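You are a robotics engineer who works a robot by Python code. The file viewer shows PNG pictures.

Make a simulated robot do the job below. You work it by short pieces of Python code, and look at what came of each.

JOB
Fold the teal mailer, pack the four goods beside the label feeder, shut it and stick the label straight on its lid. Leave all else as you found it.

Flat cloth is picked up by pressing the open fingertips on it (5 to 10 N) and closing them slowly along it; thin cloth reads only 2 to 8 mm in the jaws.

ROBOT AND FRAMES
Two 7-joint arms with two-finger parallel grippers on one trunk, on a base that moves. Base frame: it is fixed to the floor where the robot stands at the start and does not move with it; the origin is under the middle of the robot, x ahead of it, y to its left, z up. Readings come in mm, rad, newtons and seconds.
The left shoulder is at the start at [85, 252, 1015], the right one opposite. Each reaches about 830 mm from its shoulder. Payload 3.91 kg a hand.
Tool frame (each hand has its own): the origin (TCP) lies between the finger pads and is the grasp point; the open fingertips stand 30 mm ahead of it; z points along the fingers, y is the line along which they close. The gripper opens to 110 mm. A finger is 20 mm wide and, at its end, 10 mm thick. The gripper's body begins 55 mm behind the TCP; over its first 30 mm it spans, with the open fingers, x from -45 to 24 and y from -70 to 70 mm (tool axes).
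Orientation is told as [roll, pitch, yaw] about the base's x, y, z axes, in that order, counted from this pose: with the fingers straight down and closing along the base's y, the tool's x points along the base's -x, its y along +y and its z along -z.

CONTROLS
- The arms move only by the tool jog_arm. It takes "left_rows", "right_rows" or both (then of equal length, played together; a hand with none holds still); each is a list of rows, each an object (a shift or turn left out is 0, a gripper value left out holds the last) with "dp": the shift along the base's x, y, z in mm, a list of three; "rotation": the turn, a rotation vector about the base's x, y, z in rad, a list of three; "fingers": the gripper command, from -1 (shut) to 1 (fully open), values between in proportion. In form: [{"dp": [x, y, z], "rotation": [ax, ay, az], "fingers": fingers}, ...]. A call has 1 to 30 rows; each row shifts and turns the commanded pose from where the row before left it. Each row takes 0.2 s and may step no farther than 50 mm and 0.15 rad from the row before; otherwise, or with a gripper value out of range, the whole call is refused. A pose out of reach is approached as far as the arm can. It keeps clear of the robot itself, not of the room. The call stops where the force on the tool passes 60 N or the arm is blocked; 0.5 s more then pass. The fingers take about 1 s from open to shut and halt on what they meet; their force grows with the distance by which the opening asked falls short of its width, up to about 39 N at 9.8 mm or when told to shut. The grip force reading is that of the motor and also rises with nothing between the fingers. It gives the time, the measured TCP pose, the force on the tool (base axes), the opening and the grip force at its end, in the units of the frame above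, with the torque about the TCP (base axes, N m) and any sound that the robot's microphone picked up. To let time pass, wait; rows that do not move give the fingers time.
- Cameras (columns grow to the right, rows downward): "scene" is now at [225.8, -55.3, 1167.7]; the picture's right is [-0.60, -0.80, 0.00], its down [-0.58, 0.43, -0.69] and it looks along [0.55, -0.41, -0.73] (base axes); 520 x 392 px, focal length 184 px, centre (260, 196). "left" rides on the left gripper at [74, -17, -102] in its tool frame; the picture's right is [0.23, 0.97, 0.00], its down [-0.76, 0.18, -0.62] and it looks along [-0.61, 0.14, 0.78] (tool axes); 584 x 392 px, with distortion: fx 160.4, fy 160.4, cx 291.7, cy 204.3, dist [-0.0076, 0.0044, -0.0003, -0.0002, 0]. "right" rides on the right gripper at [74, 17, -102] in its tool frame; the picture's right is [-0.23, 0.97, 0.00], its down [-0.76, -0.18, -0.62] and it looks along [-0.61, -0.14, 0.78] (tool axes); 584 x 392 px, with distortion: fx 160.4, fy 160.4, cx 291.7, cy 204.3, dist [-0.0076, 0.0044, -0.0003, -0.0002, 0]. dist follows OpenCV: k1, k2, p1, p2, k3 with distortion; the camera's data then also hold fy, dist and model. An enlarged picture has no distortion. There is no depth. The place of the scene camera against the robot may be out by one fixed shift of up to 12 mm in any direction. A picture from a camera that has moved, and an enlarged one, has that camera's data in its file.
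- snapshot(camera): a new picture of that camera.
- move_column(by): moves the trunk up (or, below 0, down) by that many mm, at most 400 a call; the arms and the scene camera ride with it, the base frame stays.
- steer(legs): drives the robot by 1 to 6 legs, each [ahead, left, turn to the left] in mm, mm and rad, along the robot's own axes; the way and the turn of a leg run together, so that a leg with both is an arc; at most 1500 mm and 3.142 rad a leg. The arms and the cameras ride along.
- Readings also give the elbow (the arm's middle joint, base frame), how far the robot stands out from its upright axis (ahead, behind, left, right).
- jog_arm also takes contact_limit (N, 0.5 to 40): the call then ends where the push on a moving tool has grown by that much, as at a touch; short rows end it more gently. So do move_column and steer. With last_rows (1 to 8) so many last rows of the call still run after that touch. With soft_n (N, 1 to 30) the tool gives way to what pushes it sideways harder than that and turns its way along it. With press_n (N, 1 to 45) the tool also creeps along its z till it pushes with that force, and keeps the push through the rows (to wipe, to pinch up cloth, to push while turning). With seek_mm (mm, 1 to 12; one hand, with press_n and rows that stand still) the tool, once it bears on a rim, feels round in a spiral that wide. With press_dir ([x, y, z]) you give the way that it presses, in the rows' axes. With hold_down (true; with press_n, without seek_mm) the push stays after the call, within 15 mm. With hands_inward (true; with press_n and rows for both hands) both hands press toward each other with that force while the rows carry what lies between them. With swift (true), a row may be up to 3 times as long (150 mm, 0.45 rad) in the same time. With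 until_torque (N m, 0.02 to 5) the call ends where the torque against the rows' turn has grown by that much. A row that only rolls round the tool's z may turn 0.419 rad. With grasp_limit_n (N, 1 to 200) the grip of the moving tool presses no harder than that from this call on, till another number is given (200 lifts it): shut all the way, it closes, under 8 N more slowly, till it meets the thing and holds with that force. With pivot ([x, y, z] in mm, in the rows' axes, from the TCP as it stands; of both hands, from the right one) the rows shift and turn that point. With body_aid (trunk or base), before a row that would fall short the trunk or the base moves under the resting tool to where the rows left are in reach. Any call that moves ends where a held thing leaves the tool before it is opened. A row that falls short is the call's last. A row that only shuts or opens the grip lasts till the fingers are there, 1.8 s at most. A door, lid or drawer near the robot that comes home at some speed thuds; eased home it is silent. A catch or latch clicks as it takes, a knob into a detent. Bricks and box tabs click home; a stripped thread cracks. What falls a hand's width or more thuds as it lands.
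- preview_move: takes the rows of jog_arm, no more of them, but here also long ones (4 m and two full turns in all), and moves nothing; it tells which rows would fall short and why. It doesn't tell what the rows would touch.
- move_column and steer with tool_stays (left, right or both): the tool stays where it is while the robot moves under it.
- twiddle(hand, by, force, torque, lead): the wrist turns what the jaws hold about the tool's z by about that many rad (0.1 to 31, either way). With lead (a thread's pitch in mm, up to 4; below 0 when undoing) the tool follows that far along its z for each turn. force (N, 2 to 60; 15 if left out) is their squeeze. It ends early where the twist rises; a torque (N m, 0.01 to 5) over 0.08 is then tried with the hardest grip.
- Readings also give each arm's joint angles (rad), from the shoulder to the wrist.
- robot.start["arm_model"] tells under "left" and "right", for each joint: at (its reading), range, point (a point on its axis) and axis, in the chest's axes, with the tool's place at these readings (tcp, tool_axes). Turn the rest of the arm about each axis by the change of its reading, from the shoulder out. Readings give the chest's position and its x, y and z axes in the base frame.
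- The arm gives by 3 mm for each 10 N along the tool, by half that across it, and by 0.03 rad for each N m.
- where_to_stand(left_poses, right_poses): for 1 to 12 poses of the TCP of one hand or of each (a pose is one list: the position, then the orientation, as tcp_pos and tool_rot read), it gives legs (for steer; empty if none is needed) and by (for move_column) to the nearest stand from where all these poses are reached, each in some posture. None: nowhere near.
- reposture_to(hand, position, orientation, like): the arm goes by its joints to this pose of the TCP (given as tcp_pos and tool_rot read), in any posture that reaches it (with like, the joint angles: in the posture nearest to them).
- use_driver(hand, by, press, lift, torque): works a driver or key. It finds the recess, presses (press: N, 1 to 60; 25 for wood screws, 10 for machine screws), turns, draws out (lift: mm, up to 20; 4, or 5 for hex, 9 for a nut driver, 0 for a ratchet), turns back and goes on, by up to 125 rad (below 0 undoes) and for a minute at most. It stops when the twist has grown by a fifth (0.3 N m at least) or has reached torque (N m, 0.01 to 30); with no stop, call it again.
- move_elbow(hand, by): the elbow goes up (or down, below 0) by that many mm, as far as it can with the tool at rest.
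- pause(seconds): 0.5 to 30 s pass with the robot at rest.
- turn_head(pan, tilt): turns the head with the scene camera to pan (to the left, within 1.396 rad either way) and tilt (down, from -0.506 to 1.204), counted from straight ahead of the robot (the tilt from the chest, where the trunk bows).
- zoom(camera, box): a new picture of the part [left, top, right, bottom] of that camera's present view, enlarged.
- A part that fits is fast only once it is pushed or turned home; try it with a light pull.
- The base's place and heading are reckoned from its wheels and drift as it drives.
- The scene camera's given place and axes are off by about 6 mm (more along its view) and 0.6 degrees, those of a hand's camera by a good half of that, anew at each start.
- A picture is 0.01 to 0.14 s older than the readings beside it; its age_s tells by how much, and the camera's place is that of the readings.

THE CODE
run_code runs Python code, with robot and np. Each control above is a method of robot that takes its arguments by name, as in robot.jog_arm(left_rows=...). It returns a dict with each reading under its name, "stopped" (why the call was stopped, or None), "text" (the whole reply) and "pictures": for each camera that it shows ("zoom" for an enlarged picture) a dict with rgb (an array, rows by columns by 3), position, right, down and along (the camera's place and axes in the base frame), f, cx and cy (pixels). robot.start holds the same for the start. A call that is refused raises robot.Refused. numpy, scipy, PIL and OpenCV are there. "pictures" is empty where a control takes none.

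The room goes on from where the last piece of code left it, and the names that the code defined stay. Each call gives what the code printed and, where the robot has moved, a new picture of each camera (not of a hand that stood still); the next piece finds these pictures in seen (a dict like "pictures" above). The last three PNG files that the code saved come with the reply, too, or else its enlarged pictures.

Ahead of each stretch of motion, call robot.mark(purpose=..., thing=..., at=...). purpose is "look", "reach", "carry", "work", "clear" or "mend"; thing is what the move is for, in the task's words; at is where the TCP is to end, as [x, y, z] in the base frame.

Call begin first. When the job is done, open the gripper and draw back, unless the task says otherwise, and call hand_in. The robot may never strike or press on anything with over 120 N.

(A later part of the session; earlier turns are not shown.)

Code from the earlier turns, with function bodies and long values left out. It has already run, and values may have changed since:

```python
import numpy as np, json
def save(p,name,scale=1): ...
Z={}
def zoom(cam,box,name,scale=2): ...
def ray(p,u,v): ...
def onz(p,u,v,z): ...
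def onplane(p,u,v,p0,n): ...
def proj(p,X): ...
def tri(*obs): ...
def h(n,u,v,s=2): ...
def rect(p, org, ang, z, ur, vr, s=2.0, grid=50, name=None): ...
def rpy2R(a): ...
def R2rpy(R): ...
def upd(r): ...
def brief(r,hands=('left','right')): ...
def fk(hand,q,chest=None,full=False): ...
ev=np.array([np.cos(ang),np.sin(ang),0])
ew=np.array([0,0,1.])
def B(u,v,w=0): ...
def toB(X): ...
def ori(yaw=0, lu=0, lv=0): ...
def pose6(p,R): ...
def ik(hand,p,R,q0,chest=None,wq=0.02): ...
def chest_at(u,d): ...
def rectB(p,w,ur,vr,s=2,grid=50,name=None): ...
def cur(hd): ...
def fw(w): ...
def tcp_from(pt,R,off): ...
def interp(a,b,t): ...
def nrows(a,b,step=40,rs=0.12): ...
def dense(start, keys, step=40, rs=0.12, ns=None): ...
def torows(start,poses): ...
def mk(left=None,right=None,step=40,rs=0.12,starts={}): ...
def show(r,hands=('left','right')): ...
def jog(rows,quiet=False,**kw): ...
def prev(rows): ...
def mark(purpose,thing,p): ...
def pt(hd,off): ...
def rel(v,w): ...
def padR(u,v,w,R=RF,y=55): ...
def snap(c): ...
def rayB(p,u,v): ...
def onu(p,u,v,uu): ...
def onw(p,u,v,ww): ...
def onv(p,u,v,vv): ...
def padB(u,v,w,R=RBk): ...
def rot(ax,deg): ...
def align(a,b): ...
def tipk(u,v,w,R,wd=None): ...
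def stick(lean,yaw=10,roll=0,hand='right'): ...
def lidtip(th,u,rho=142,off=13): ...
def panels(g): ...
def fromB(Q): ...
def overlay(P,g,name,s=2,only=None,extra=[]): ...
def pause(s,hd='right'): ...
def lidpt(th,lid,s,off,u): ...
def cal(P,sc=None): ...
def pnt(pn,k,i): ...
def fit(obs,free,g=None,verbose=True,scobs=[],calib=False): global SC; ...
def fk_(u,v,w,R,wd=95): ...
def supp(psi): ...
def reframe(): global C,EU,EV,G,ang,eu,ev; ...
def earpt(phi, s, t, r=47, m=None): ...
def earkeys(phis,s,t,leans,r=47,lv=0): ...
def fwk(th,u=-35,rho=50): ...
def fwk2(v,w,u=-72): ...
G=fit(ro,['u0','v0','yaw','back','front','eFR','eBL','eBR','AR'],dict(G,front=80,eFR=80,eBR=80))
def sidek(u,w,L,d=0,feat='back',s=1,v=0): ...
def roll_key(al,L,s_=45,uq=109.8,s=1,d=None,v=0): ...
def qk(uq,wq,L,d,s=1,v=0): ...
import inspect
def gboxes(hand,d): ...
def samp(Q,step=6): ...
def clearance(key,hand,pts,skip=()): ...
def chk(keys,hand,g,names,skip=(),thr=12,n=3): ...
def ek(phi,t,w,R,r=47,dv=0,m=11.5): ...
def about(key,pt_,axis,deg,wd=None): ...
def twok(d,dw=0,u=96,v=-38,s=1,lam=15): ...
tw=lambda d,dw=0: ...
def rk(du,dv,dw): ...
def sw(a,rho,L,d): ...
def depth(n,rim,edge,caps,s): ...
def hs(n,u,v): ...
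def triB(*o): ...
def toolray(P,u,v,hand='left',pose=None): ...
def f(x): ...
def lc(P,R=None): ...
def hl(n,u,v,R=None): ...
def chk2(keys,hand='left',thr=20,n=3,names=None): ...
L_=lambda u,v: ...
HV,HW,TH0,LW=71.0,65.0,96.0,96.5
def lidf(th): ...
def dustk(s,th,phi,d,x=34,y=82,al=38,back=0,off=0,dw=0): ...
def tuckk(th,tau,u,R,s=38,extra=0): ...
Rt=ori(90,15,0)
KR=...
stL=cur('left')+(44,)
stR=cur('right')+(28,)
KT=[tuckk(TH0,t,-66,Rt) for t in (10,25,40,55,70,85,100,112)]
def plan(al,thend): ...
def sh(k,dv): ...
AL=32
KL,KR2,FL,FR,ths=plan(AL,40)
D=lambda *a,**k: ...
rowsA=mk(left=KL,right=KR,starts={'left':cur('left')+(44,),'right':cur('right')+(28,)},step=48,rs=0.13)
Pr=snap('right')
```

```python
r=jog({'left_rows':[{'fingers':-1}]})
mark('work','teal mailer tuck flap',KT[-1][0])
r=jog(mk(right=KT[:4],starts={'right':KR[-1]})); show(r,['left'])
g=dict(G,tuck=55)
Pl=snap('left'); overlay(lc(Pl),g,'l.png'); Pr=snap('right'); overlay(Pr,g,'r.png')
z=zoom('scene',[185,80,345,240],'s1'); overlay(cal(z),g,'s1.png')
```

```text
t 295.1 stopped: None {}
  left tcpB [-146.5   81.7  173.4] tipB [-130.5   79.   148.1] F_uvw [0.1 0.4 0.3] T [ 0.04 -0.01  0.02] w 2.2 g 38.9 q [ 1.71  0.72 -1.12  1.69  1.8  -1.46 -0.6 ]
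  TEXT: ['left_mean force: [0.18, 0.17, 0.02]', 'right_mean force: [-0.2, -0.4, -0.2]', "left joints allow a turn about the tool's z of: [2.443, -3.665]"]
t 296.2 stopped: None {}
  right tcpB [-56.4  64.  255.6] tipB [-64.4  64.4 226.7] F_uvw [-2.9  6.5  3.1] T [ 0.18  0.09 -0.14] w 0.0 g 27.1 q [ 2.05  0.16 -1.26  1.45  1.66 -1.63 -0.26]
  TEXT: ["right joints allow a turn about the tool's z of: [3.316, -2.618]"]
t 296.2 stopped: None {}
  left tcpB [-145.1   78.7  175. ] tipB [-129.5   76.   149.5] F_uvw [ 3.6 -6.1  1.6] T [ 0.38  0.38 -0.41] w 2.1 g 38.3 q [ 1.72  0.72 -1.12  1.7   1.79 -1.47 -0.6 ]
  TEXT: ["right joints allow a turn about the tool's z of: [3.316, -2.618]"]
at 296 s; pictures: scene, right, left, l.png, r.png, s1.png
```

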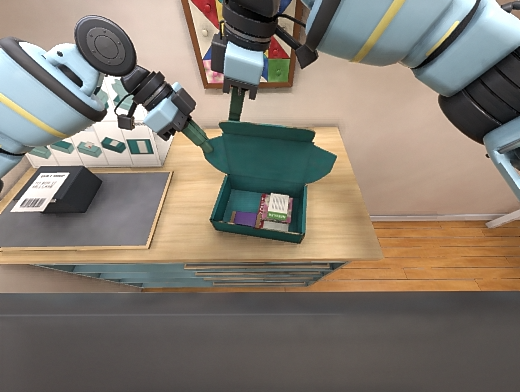

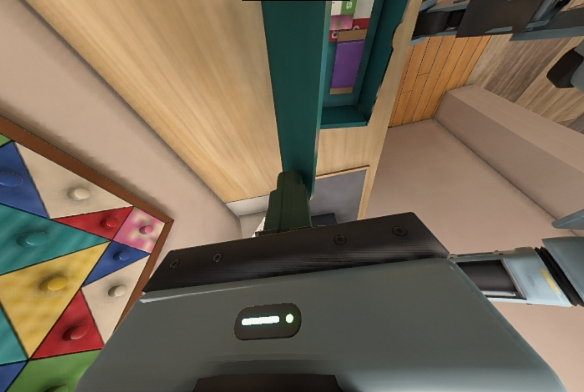

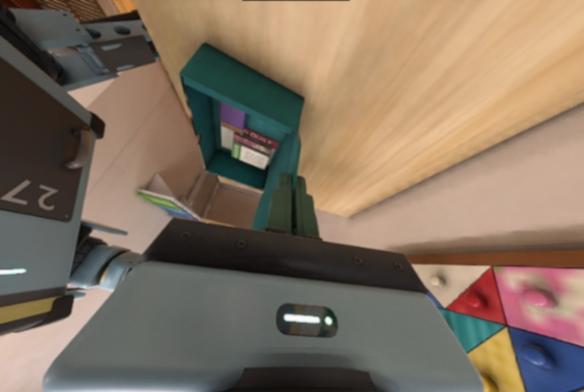

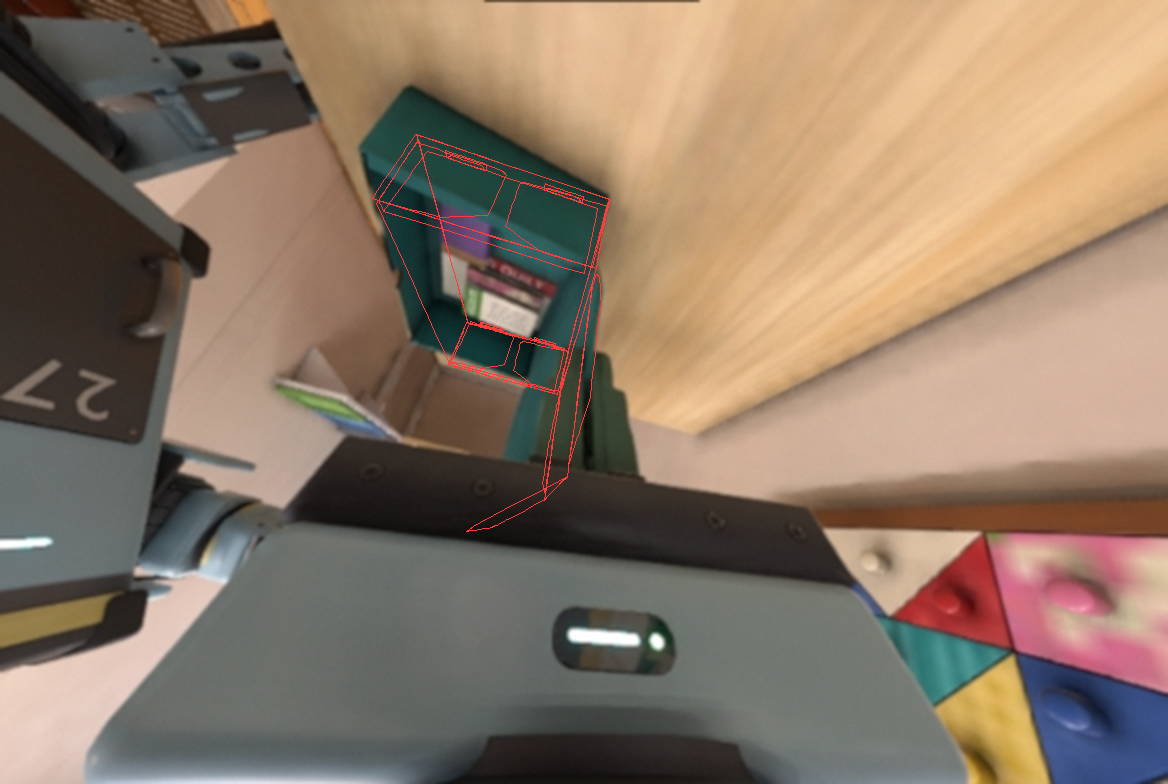

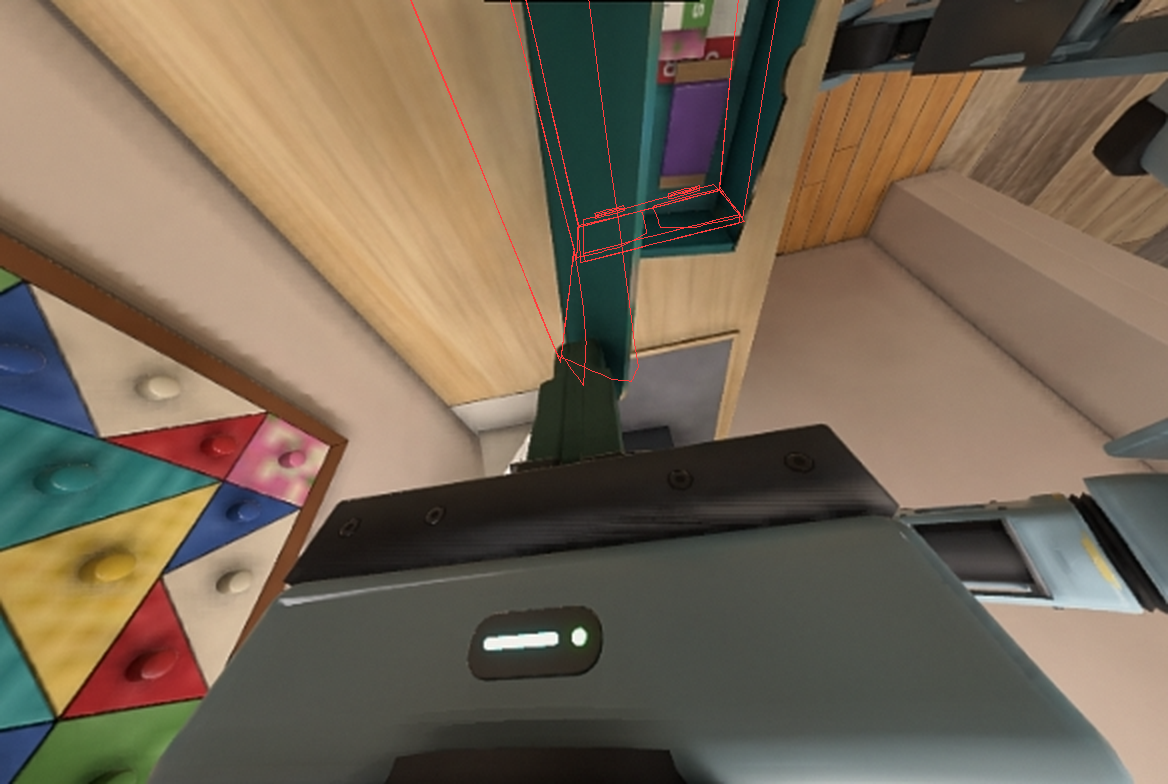

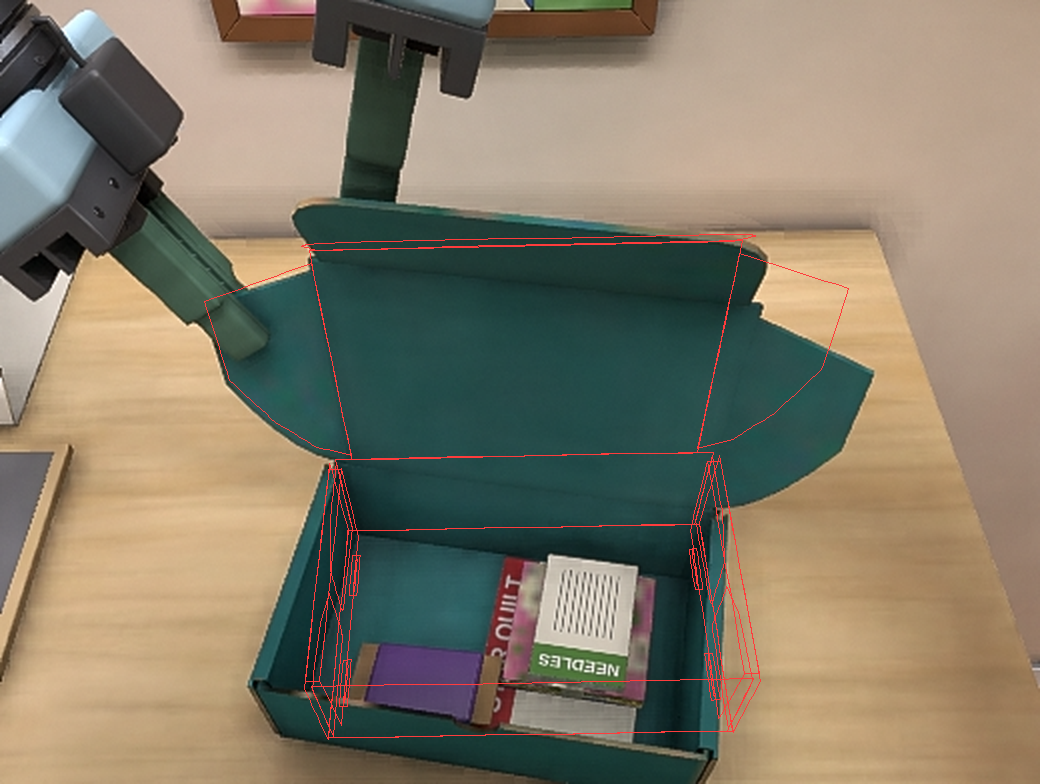

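```python
_panels=panels
src=inspect.getsource(_panels).replace('95.5','96.8').replace('(0,3),(18,10),(36,29),(53,58),(53,105),(0,123)','(0,1),(18,7),(38,27),(55,56),(55,104),(0,123)').replace('(-90.5,0),(90.5,0),(90.5,40),(85,53),(72,58),(-72,58),(-85,53),(-90.5,40)','(-92.7,0),(92.7,0),(92.7,40),(87,53),(74,58),(-74,58),(-87,53),(-92.7,40)')
exec(src)
z=zoom('scene',[195,105,345,250],'s1')
z=zoom('left',[170,30,320,180],'l1'); RLe=cur('left')[1]
```

```text
at 296 s; pictures: s1.png, l1.png
```

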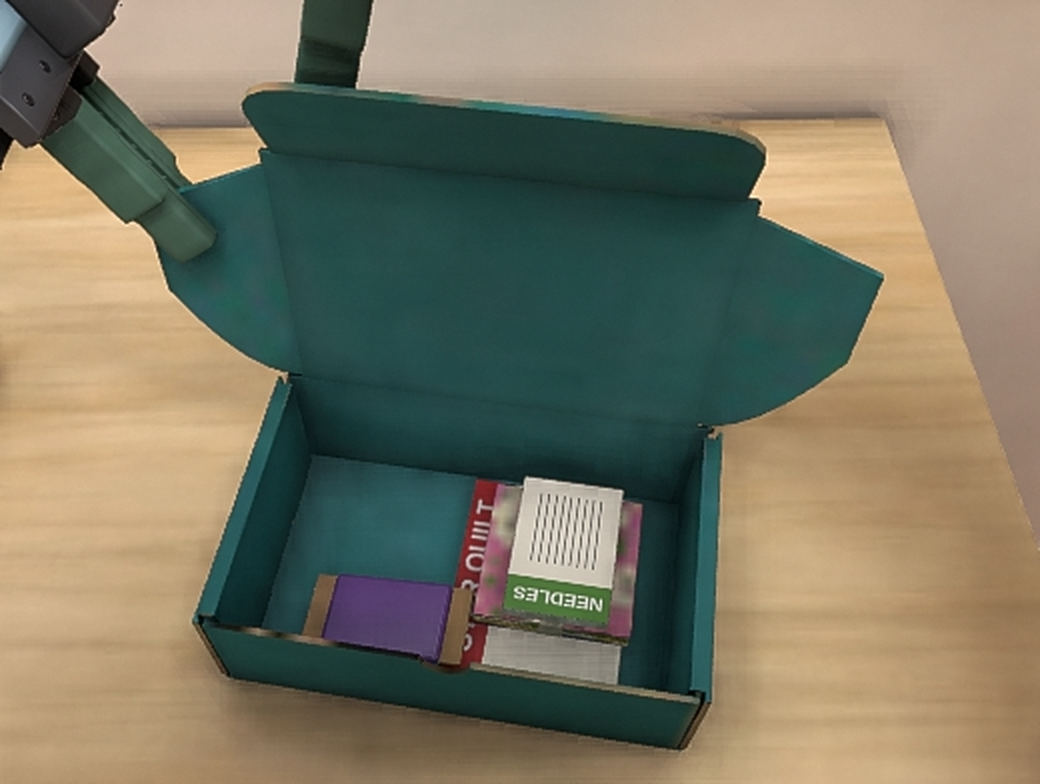

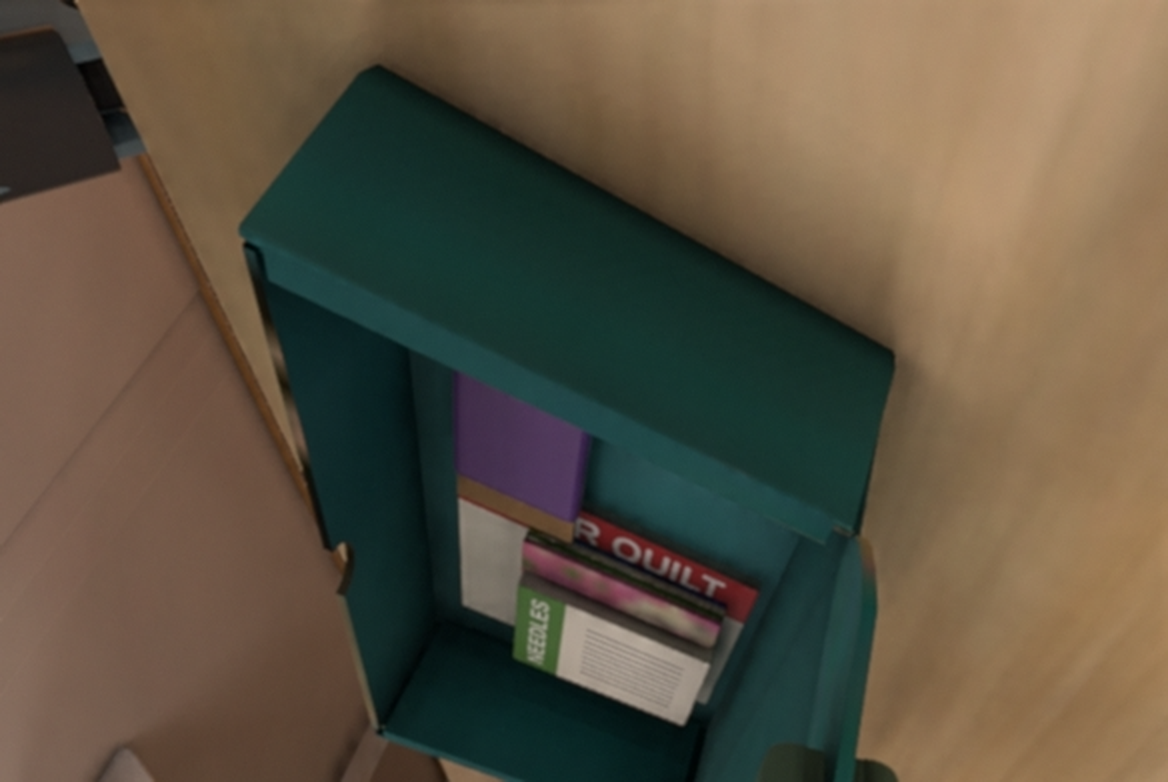

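```python
obs=[L_(378,66)+('outL',0),L_(893,355)+('outL',1),L_(241,230)+('outL',3),L_(860,533)+('outL',2)]
L_=lambda u,v: hl('l1',u,v,RLe)
sc=[h('s1',228,676)+('outL',0),h('s1',682,748)+('outR',0),h('s1',711,701)+('outR',3),h('s1',721,434)+('outR',2),h('s1',261,150)+('lid',3),h('s1',759,201)+('lid',2),h('s1',883,277)+('dR',4),h('s1',849,362)+('dR',3),h('s1',168,288)+('dL',3),h('s1',292,86)+('tuck',5),h('s1',712,124)+('tuck',4)]
g=fit(obs,['u0','v0','yaw','lid','tuck','dL','dR'],dict(G,tuck=40,yaw=-10,v0=-20,u0=-12),scobs=sc)
Pr=snap('right'); overlay(Pr,g,'r.png'); overlay(cal(Z['s1']),g,'s1.png')
```

```text
{'u0': -14.0, 'v0': -18.1, 'yaw': -10.7, 'lid': -1.0, 'tuck': 32.0, 'dL': 9.8, 'dR': 4.5} res [2.9 3.  3.5 3.  1.3 2.  3.1 1.8 1.  0.9 1.1 0.4 0.7 5.6 2.3]
at 296 s; pictures: r.png, s1.png
```

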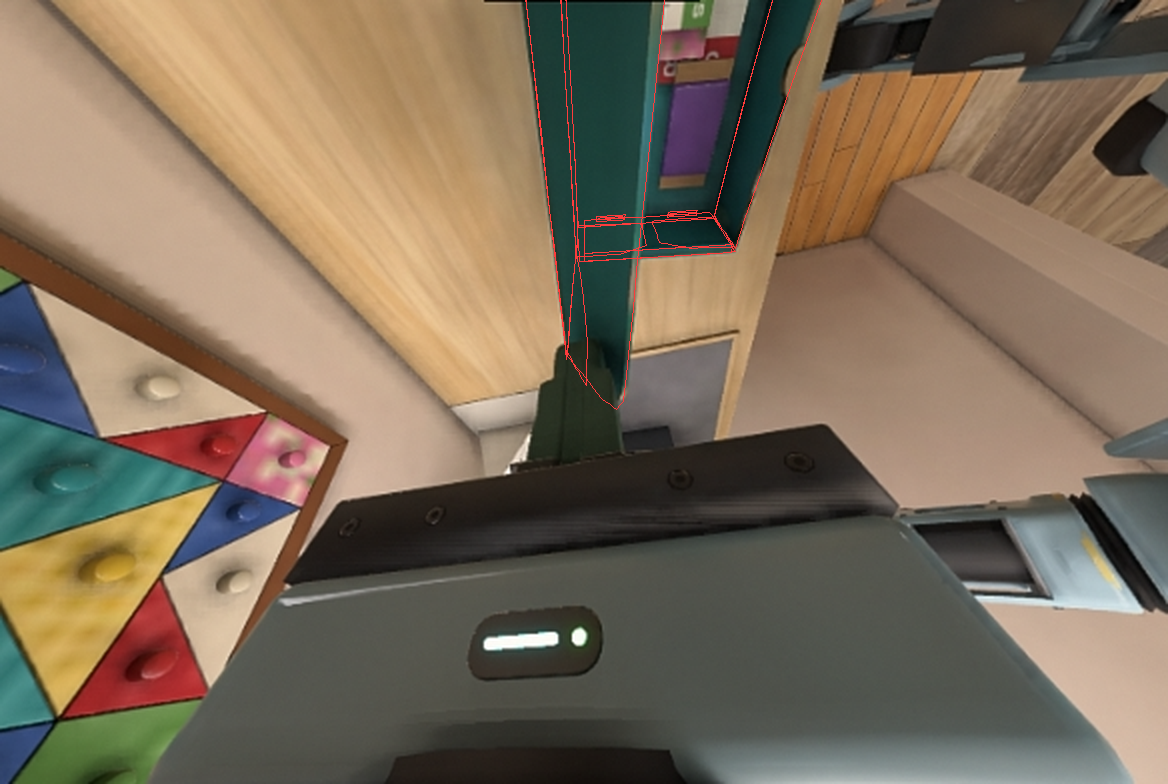

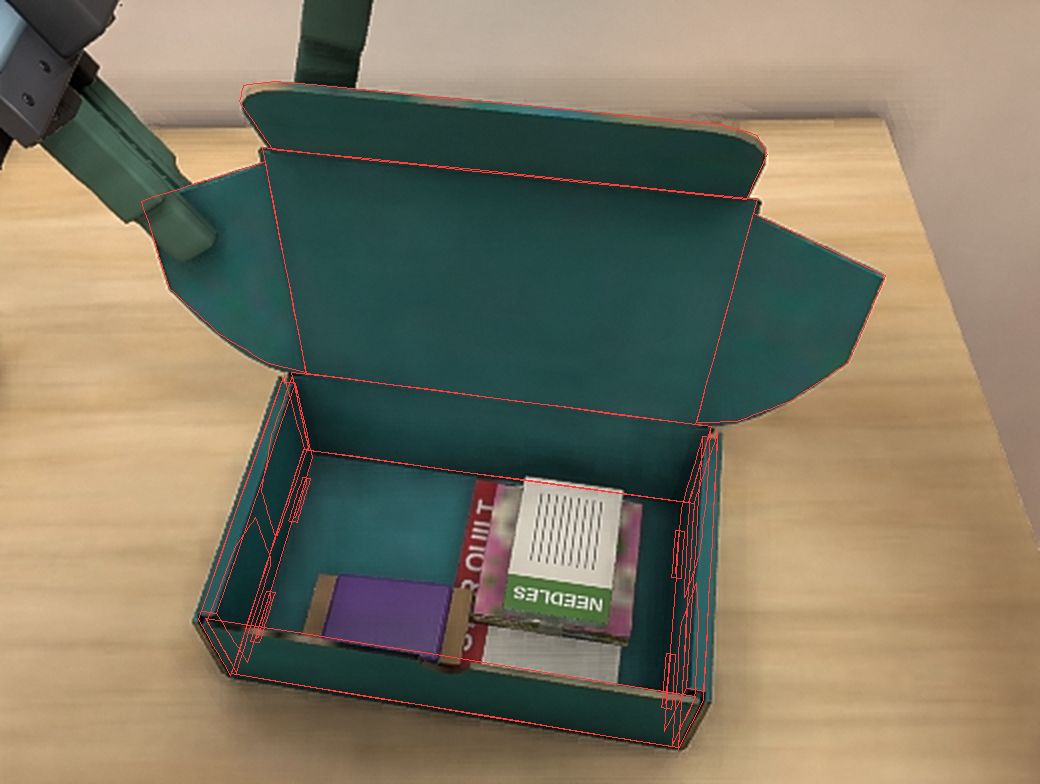

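```python
def tuckg(g,tau,ul,R,s=32,extra=0):
    pn=panels(dict(g,tuck=tau))['tuck']; X=fromB(pn); e=(X[1]-X[0])/np.linalg.norm(X[1]-X[0]); td=(X[2]-X[1])/np.linalg.norm(X[2]-X[1]); o=np.cross(td,e)
    m=1.5+9.5*abs(o@R[:,0])+9*abs(o@R[:,1])+extra
    tip=(X[0]+X[1])/2+ul*e+s*td+m*o
    return (tip-30*R[:,2],R,0)
g1=dict(g)
X=fromB(panels(g1)['tuck']); e=(X[1]-X[0])/np.linalg.norm(X[1]-X[0]); td=(X[2]-X[1])/40; o=np.cross(td,e); p,R=cur('right'); d_=p+30*R[:,2]-(X[0]+X[1])/2
print('now: u',d_@e,'s',d_@td,'m',d_@o)
KT2=[tuckg(g1,t,ul,rot(ew,-y_)@ori(90,ln,0),s=s_) for t,ul,y_,ln,s_ in ((44,-65,4,11,35),(57,-66,8,6,36),(70,-67,10,2,38),(84,-67,10,0,40),(98,-67,10,0,42),(108,-67,10,0,44),(116,-67,10,0,45))]
print([toB(k[0]+30*k[1][:,2]).round() for k in KT2])
rows=mk(right=KT2,starts={'right':KT[3]}); prev(rows)
r=jog(rows); show(r,['left'])
z=zoom('scene',[195,105,345,250],'s1')
Pl=snap('left'); overlay(lc(Pl),dict(g1,tuck=112),'l.png'); Pr=snap('right'); overlay(Pr,dict(g1,tuck=112),'r.png')
```

```text
now: u -64.81390360571378 s 33.74424289631961 m 7.0914835005821075
[array([-66.,  58., 226.]), array([-68.,  50., 221.]), array([-71.,  42., 214.]), array([-72.,  36., 204.]), array([-73.,  33., 193.]), array([-73.,  31., 187.]), array([-73.,  31., 181.])]
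{'right_rows': 7} every row is in reach
t 298.0 stopped: None {}
  right tcpB [-71.4  33.1 216.1] tipB [-71.4  33.4 186.1] F_uvw [0.4 3.4 6.9] T [ 0.16 -0.09  0.01] w 0.0 g 27.9 q [ 2.08  0.03 -1.39  1.44  1.62 -1.76  0.02]
  TEXT: ["right joints allow a turn about the tool's z of: [2.967, -2.967]"]
t 298.0 stopped: None {}
  left tcpB [-145.8   79.4  175. ] tipB [-130.1   76.6  149.6] F_uvw [ 1.1 -4.1  0.9] T [ 0.22  0.15 -0.38] w 2.1 g 38.5 q [ 1.72  0.72 -1.12  1.69  1.8  -1.47 -0.6 ]
  TEXT: ["right joints allow a turn about the tool's z of: [2.967, -2.967]"]
at 298 s; pictures: scene, right, s1.png, l.png, r.png
```

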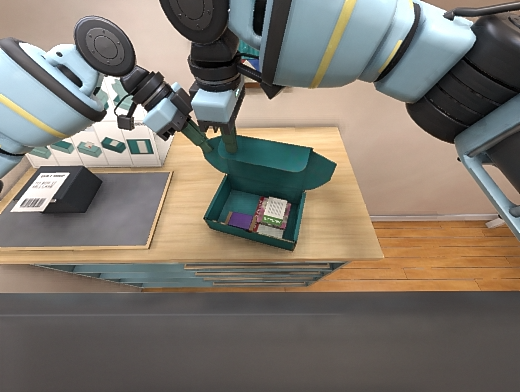

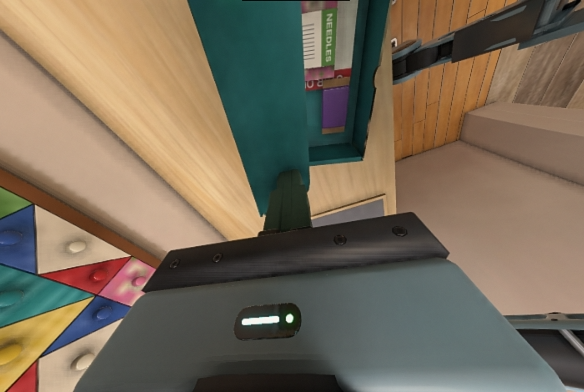

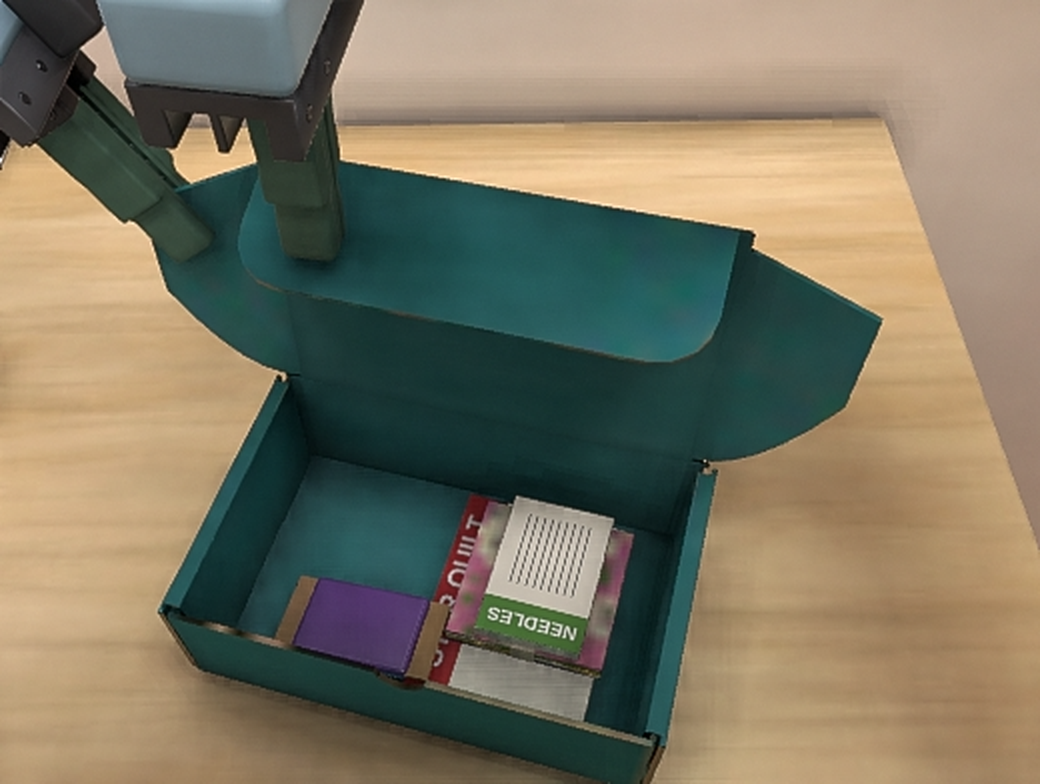

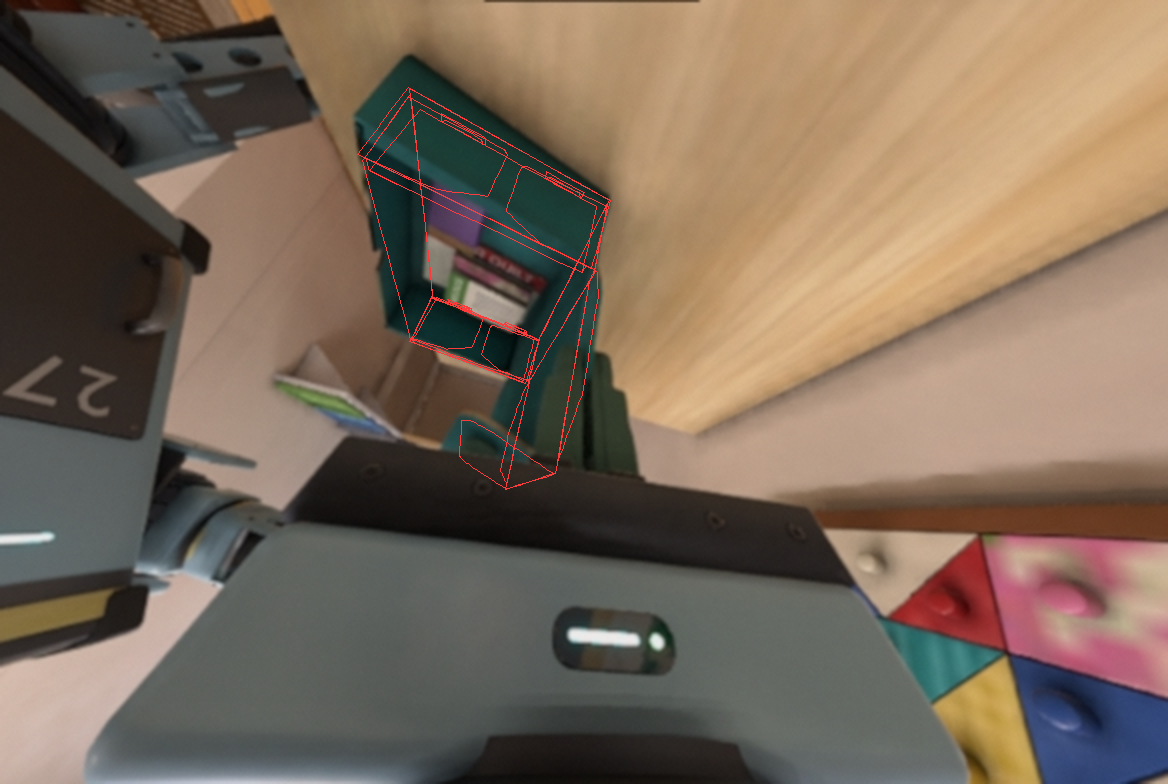

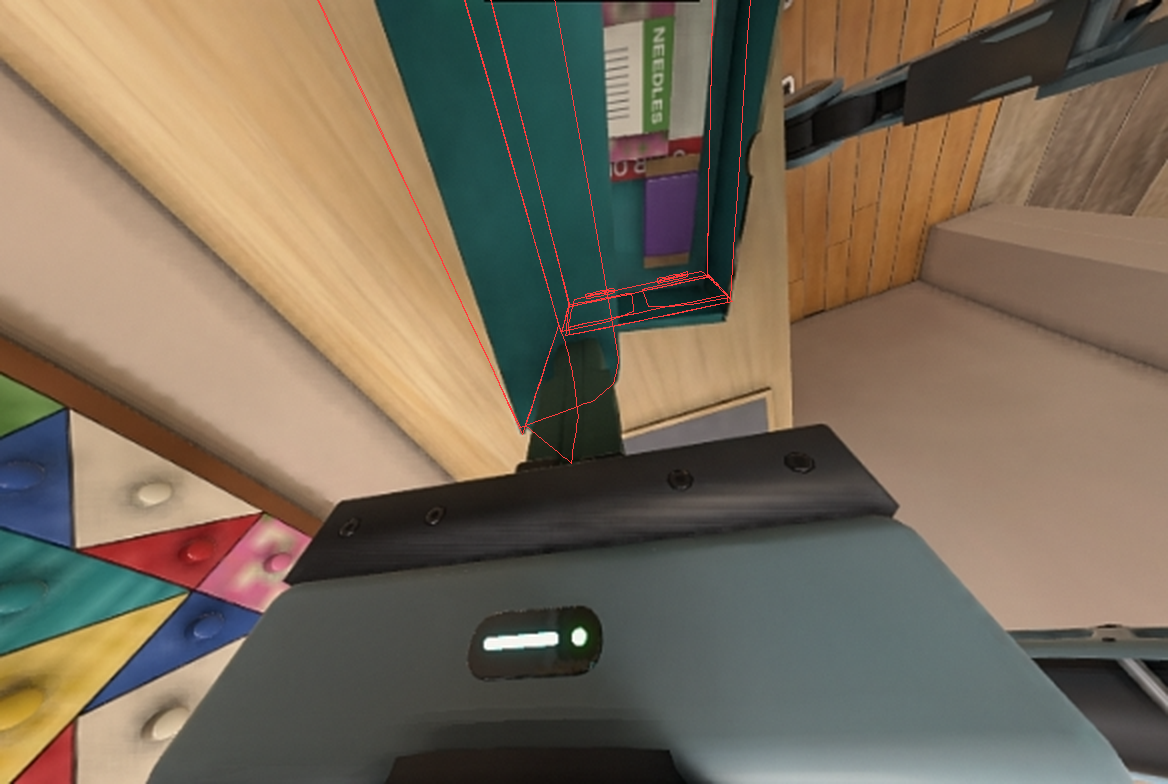

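```python
import inspect
P=snap('scene'); Z['s0']=P; save(P,'s0.png',2)
Pl=snap('left'); Z['l0']=Pl; save(Pl,'l0.png',2)
Pr=snap('right'); Z['r0']=Pr; save(Pr,'r0.png',2)
print(panels(g1).keys()); 
for k,v in panels(G).items(): print(k,np.round(v,0).tolist())
print(pt('left',[0,0,30]),pt('right',[0,0,30]))
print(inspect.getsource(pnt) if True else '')
```

```text
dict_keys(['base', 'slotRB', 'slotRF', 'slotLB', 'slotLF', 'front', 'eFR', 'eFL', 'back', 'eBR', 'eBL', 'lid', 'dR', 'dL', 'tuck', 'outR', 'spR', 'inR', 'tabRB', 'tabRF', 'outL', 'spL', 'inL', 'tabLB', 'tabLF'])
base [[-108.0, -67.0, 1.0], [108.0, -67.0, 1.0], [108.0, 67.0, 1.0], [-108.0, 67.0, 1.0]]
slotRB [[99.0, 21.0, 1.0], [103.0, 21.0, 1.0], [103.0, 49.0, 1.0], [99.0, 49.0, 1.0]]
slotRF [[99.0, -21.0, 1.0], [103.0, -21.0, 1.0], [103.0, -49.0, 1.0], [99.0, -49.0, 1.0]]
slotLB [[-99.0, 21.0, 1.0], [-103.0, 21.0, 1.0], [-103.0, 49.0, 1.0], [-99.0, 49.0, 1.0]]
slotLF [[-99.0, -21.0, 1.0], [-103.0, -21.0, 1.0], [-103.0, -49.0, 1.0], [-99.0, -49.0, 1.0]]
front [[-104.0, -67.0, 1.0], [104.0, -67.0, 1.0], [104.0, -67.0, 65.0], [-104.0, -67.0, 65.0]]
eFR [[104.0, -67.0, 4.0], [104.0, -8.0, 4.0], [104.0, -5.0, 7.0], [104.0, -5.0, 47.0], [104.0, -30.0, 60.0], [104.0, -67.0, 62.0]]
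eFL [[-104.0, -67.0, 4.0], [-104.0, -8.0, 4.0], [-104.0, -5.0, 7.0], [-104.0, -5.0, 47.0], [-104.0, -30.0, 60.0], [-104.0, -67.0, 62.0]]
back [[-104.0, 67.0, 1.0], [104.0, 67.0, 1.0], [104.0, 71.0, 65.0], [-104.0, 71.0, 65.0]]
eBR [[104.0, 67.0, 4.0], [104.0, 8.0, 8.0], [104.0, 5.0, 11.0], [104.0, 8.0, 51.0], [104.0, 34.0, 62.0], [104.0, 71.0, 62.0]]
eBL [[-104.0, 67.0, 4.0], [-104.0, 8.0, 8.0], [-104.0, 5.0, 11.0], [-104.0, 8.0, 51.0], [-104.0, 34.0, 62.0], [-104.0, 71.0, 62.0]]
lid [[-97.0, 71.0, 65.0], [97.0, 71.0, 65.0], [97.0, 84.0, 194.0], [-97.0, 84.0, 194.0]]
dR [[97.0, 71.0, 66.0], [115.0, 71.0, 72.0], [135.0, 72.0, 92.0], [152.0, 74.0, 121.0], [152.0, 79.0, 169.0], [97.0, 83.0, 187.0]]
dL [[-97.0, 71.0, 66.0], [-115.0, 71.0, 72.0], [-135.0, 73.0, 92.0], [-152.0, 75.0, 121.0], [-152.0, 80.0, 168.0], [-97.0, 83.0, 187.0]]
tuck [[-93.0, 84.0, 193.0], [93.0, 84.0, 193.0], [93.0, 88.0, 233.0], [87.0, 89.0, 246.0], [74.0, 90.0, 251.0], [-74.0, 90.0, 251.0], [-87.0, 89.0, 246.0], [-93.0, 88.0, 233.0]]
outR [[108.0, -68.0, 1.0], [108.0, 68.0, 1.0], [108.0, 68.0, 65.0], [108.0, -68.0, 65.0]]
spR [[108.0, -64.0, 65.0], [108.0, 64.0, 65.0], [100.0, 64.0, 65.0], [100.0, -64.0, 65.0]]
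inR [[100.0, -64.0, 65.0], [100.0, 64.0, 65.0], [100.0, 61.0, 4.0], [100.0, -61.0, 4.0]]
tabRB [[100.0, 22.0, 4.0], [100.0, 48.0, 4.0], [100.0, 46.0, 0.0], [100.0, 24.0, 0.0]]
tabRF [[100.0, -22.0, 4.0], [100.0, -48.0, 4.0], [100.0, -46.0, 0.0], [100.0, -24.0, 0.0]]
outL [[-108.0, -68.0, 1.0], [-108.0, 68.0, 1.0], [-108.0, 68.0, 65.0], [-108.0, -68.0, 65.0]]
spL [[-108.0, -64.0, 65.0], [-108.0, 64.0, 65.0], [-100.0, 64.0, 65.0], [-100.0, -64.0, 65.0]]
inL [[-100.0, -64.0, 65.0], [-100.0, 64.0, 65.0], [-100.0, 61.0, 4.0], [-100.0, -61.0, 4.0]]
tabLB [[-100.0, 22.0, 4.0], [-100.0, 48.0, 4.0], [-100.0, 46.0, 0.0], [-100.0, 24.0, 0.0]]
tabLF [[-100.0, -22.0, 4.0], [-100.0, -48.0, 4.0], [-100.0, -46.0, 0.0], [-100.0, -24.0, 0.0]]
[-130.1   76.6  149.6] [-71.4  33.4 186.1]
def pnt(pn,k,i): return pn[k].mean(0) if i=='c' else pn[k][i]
at 298 s; pictures: s0.png, l0.png, r0.png
```

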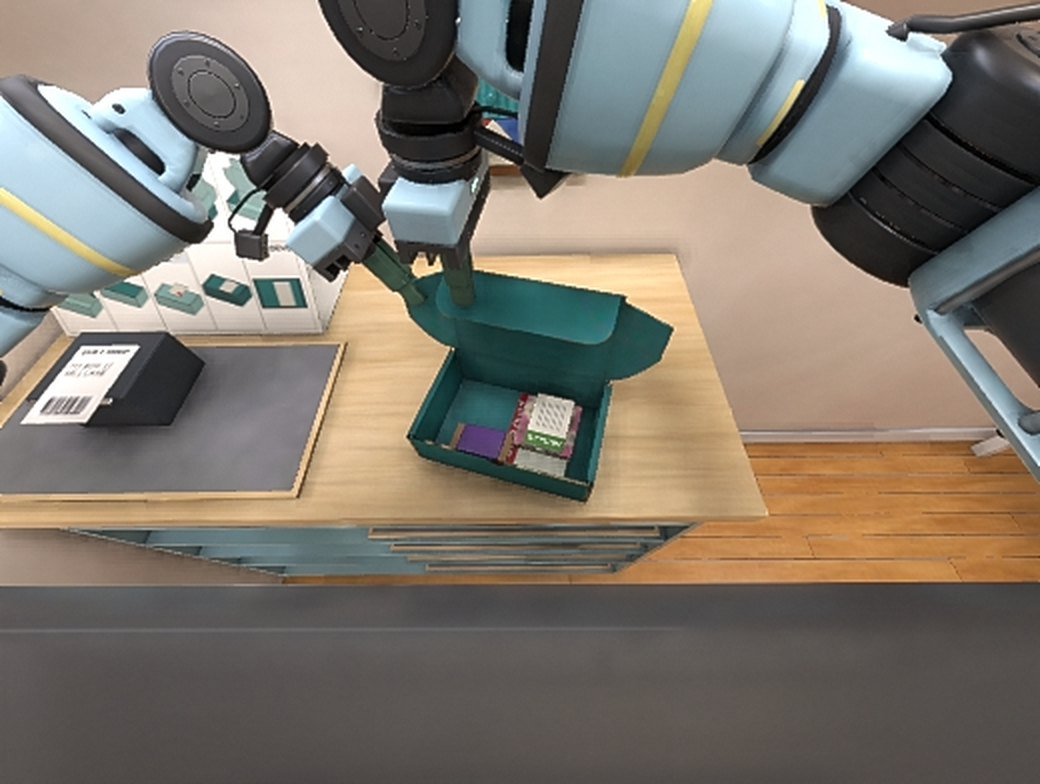

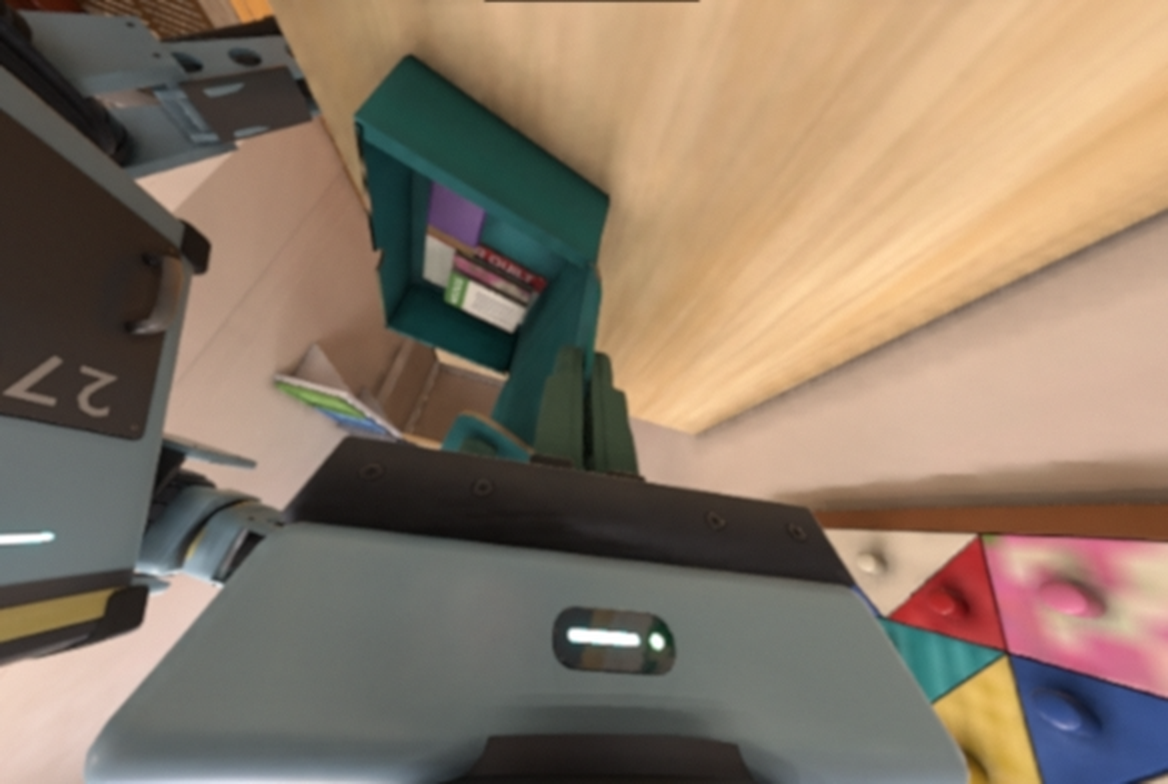

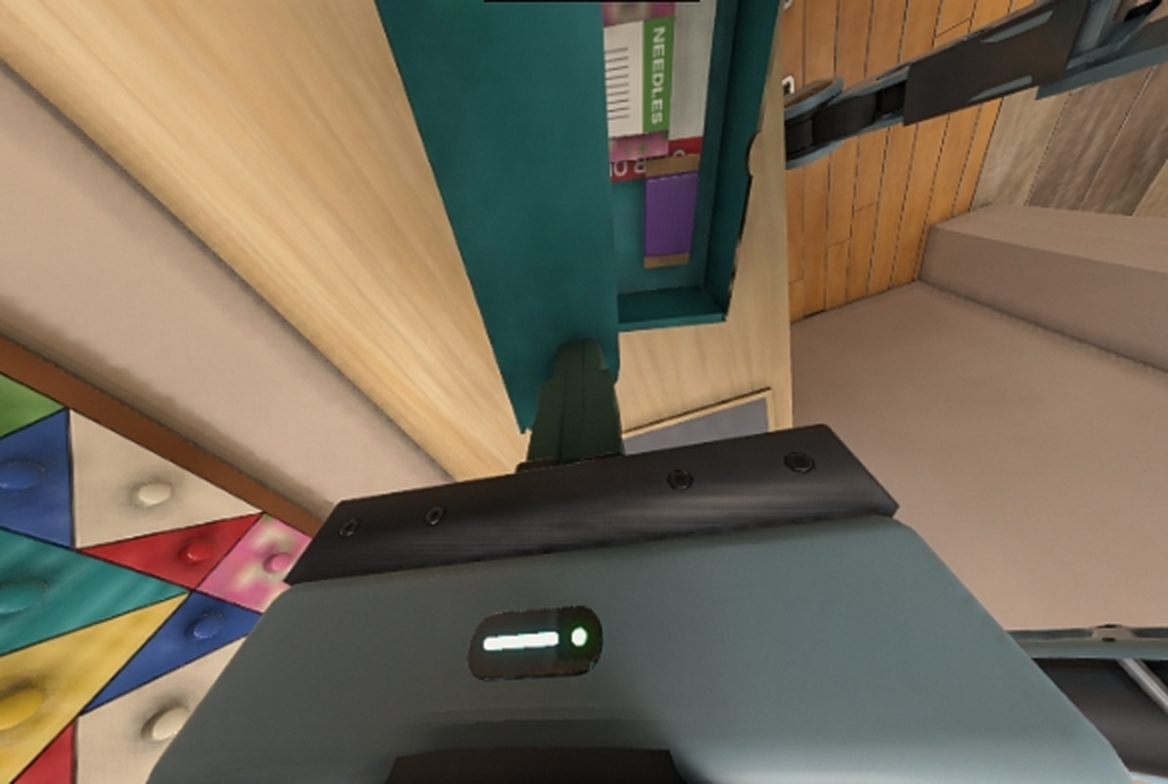

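```python
z=zoom('scene',[190,120,350,260],'s1')
print(z['rgb'].shape)
```

```text
(392, 520, 3)
at 298 s; pictures: s1.png
```

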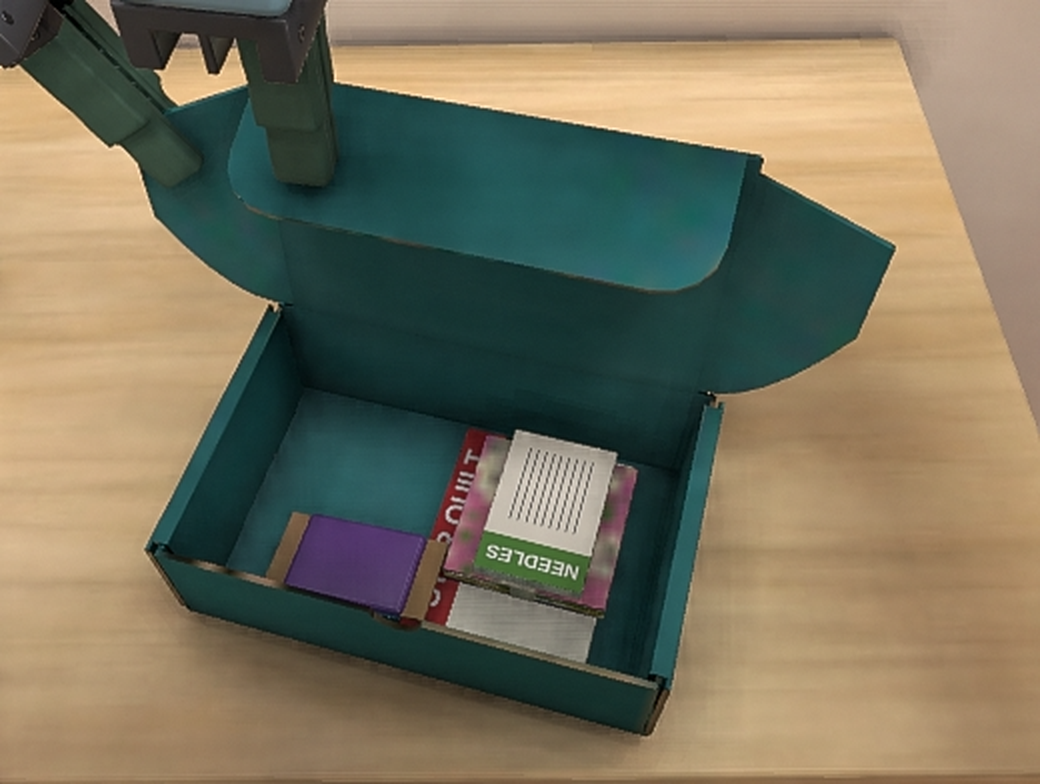

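```python
obs=[hs('s1',670,683)+('outR',3),hs('s1',652,735)+('outR',0),hs('s1',146,549)+('outL',3),hs('s1',185,607)+('outL',0),hs('s1',722,405)+('spR',1),hs('s1',763,156)+('lid',2),hs('s1',895,247)+('dR',4),hs('s1',857,340)+('dR',3),hs('s1',156,217)+('dL',3),hs('s1',660,292)+('tuck',4)]
g2=fit(obs,['u0','v0','yaw','lid','tuck','dL','dR'],dict(g1,tuck=100))
overlay(cal(Z['s1']),g2,'o1.png')
overlay(lc(Z['l0'],cur('left')[1]),g2,'o2.png')
overlay(Z['r0'],g2,'o3.png')
```

```text
{'u0': -24.0, 'v0': -26.5, 'yaw': -16.3, 'lid': -2.3, 'tuck': 114.0, 'dL': 18.2, 'dR': 5.6} res [1.6 3.5 3.2 3.1 2.5 0.3 0.8 0.7 0.4 1.5]
at 298 s; pictures: o1.png, o2.png, o3.png
```

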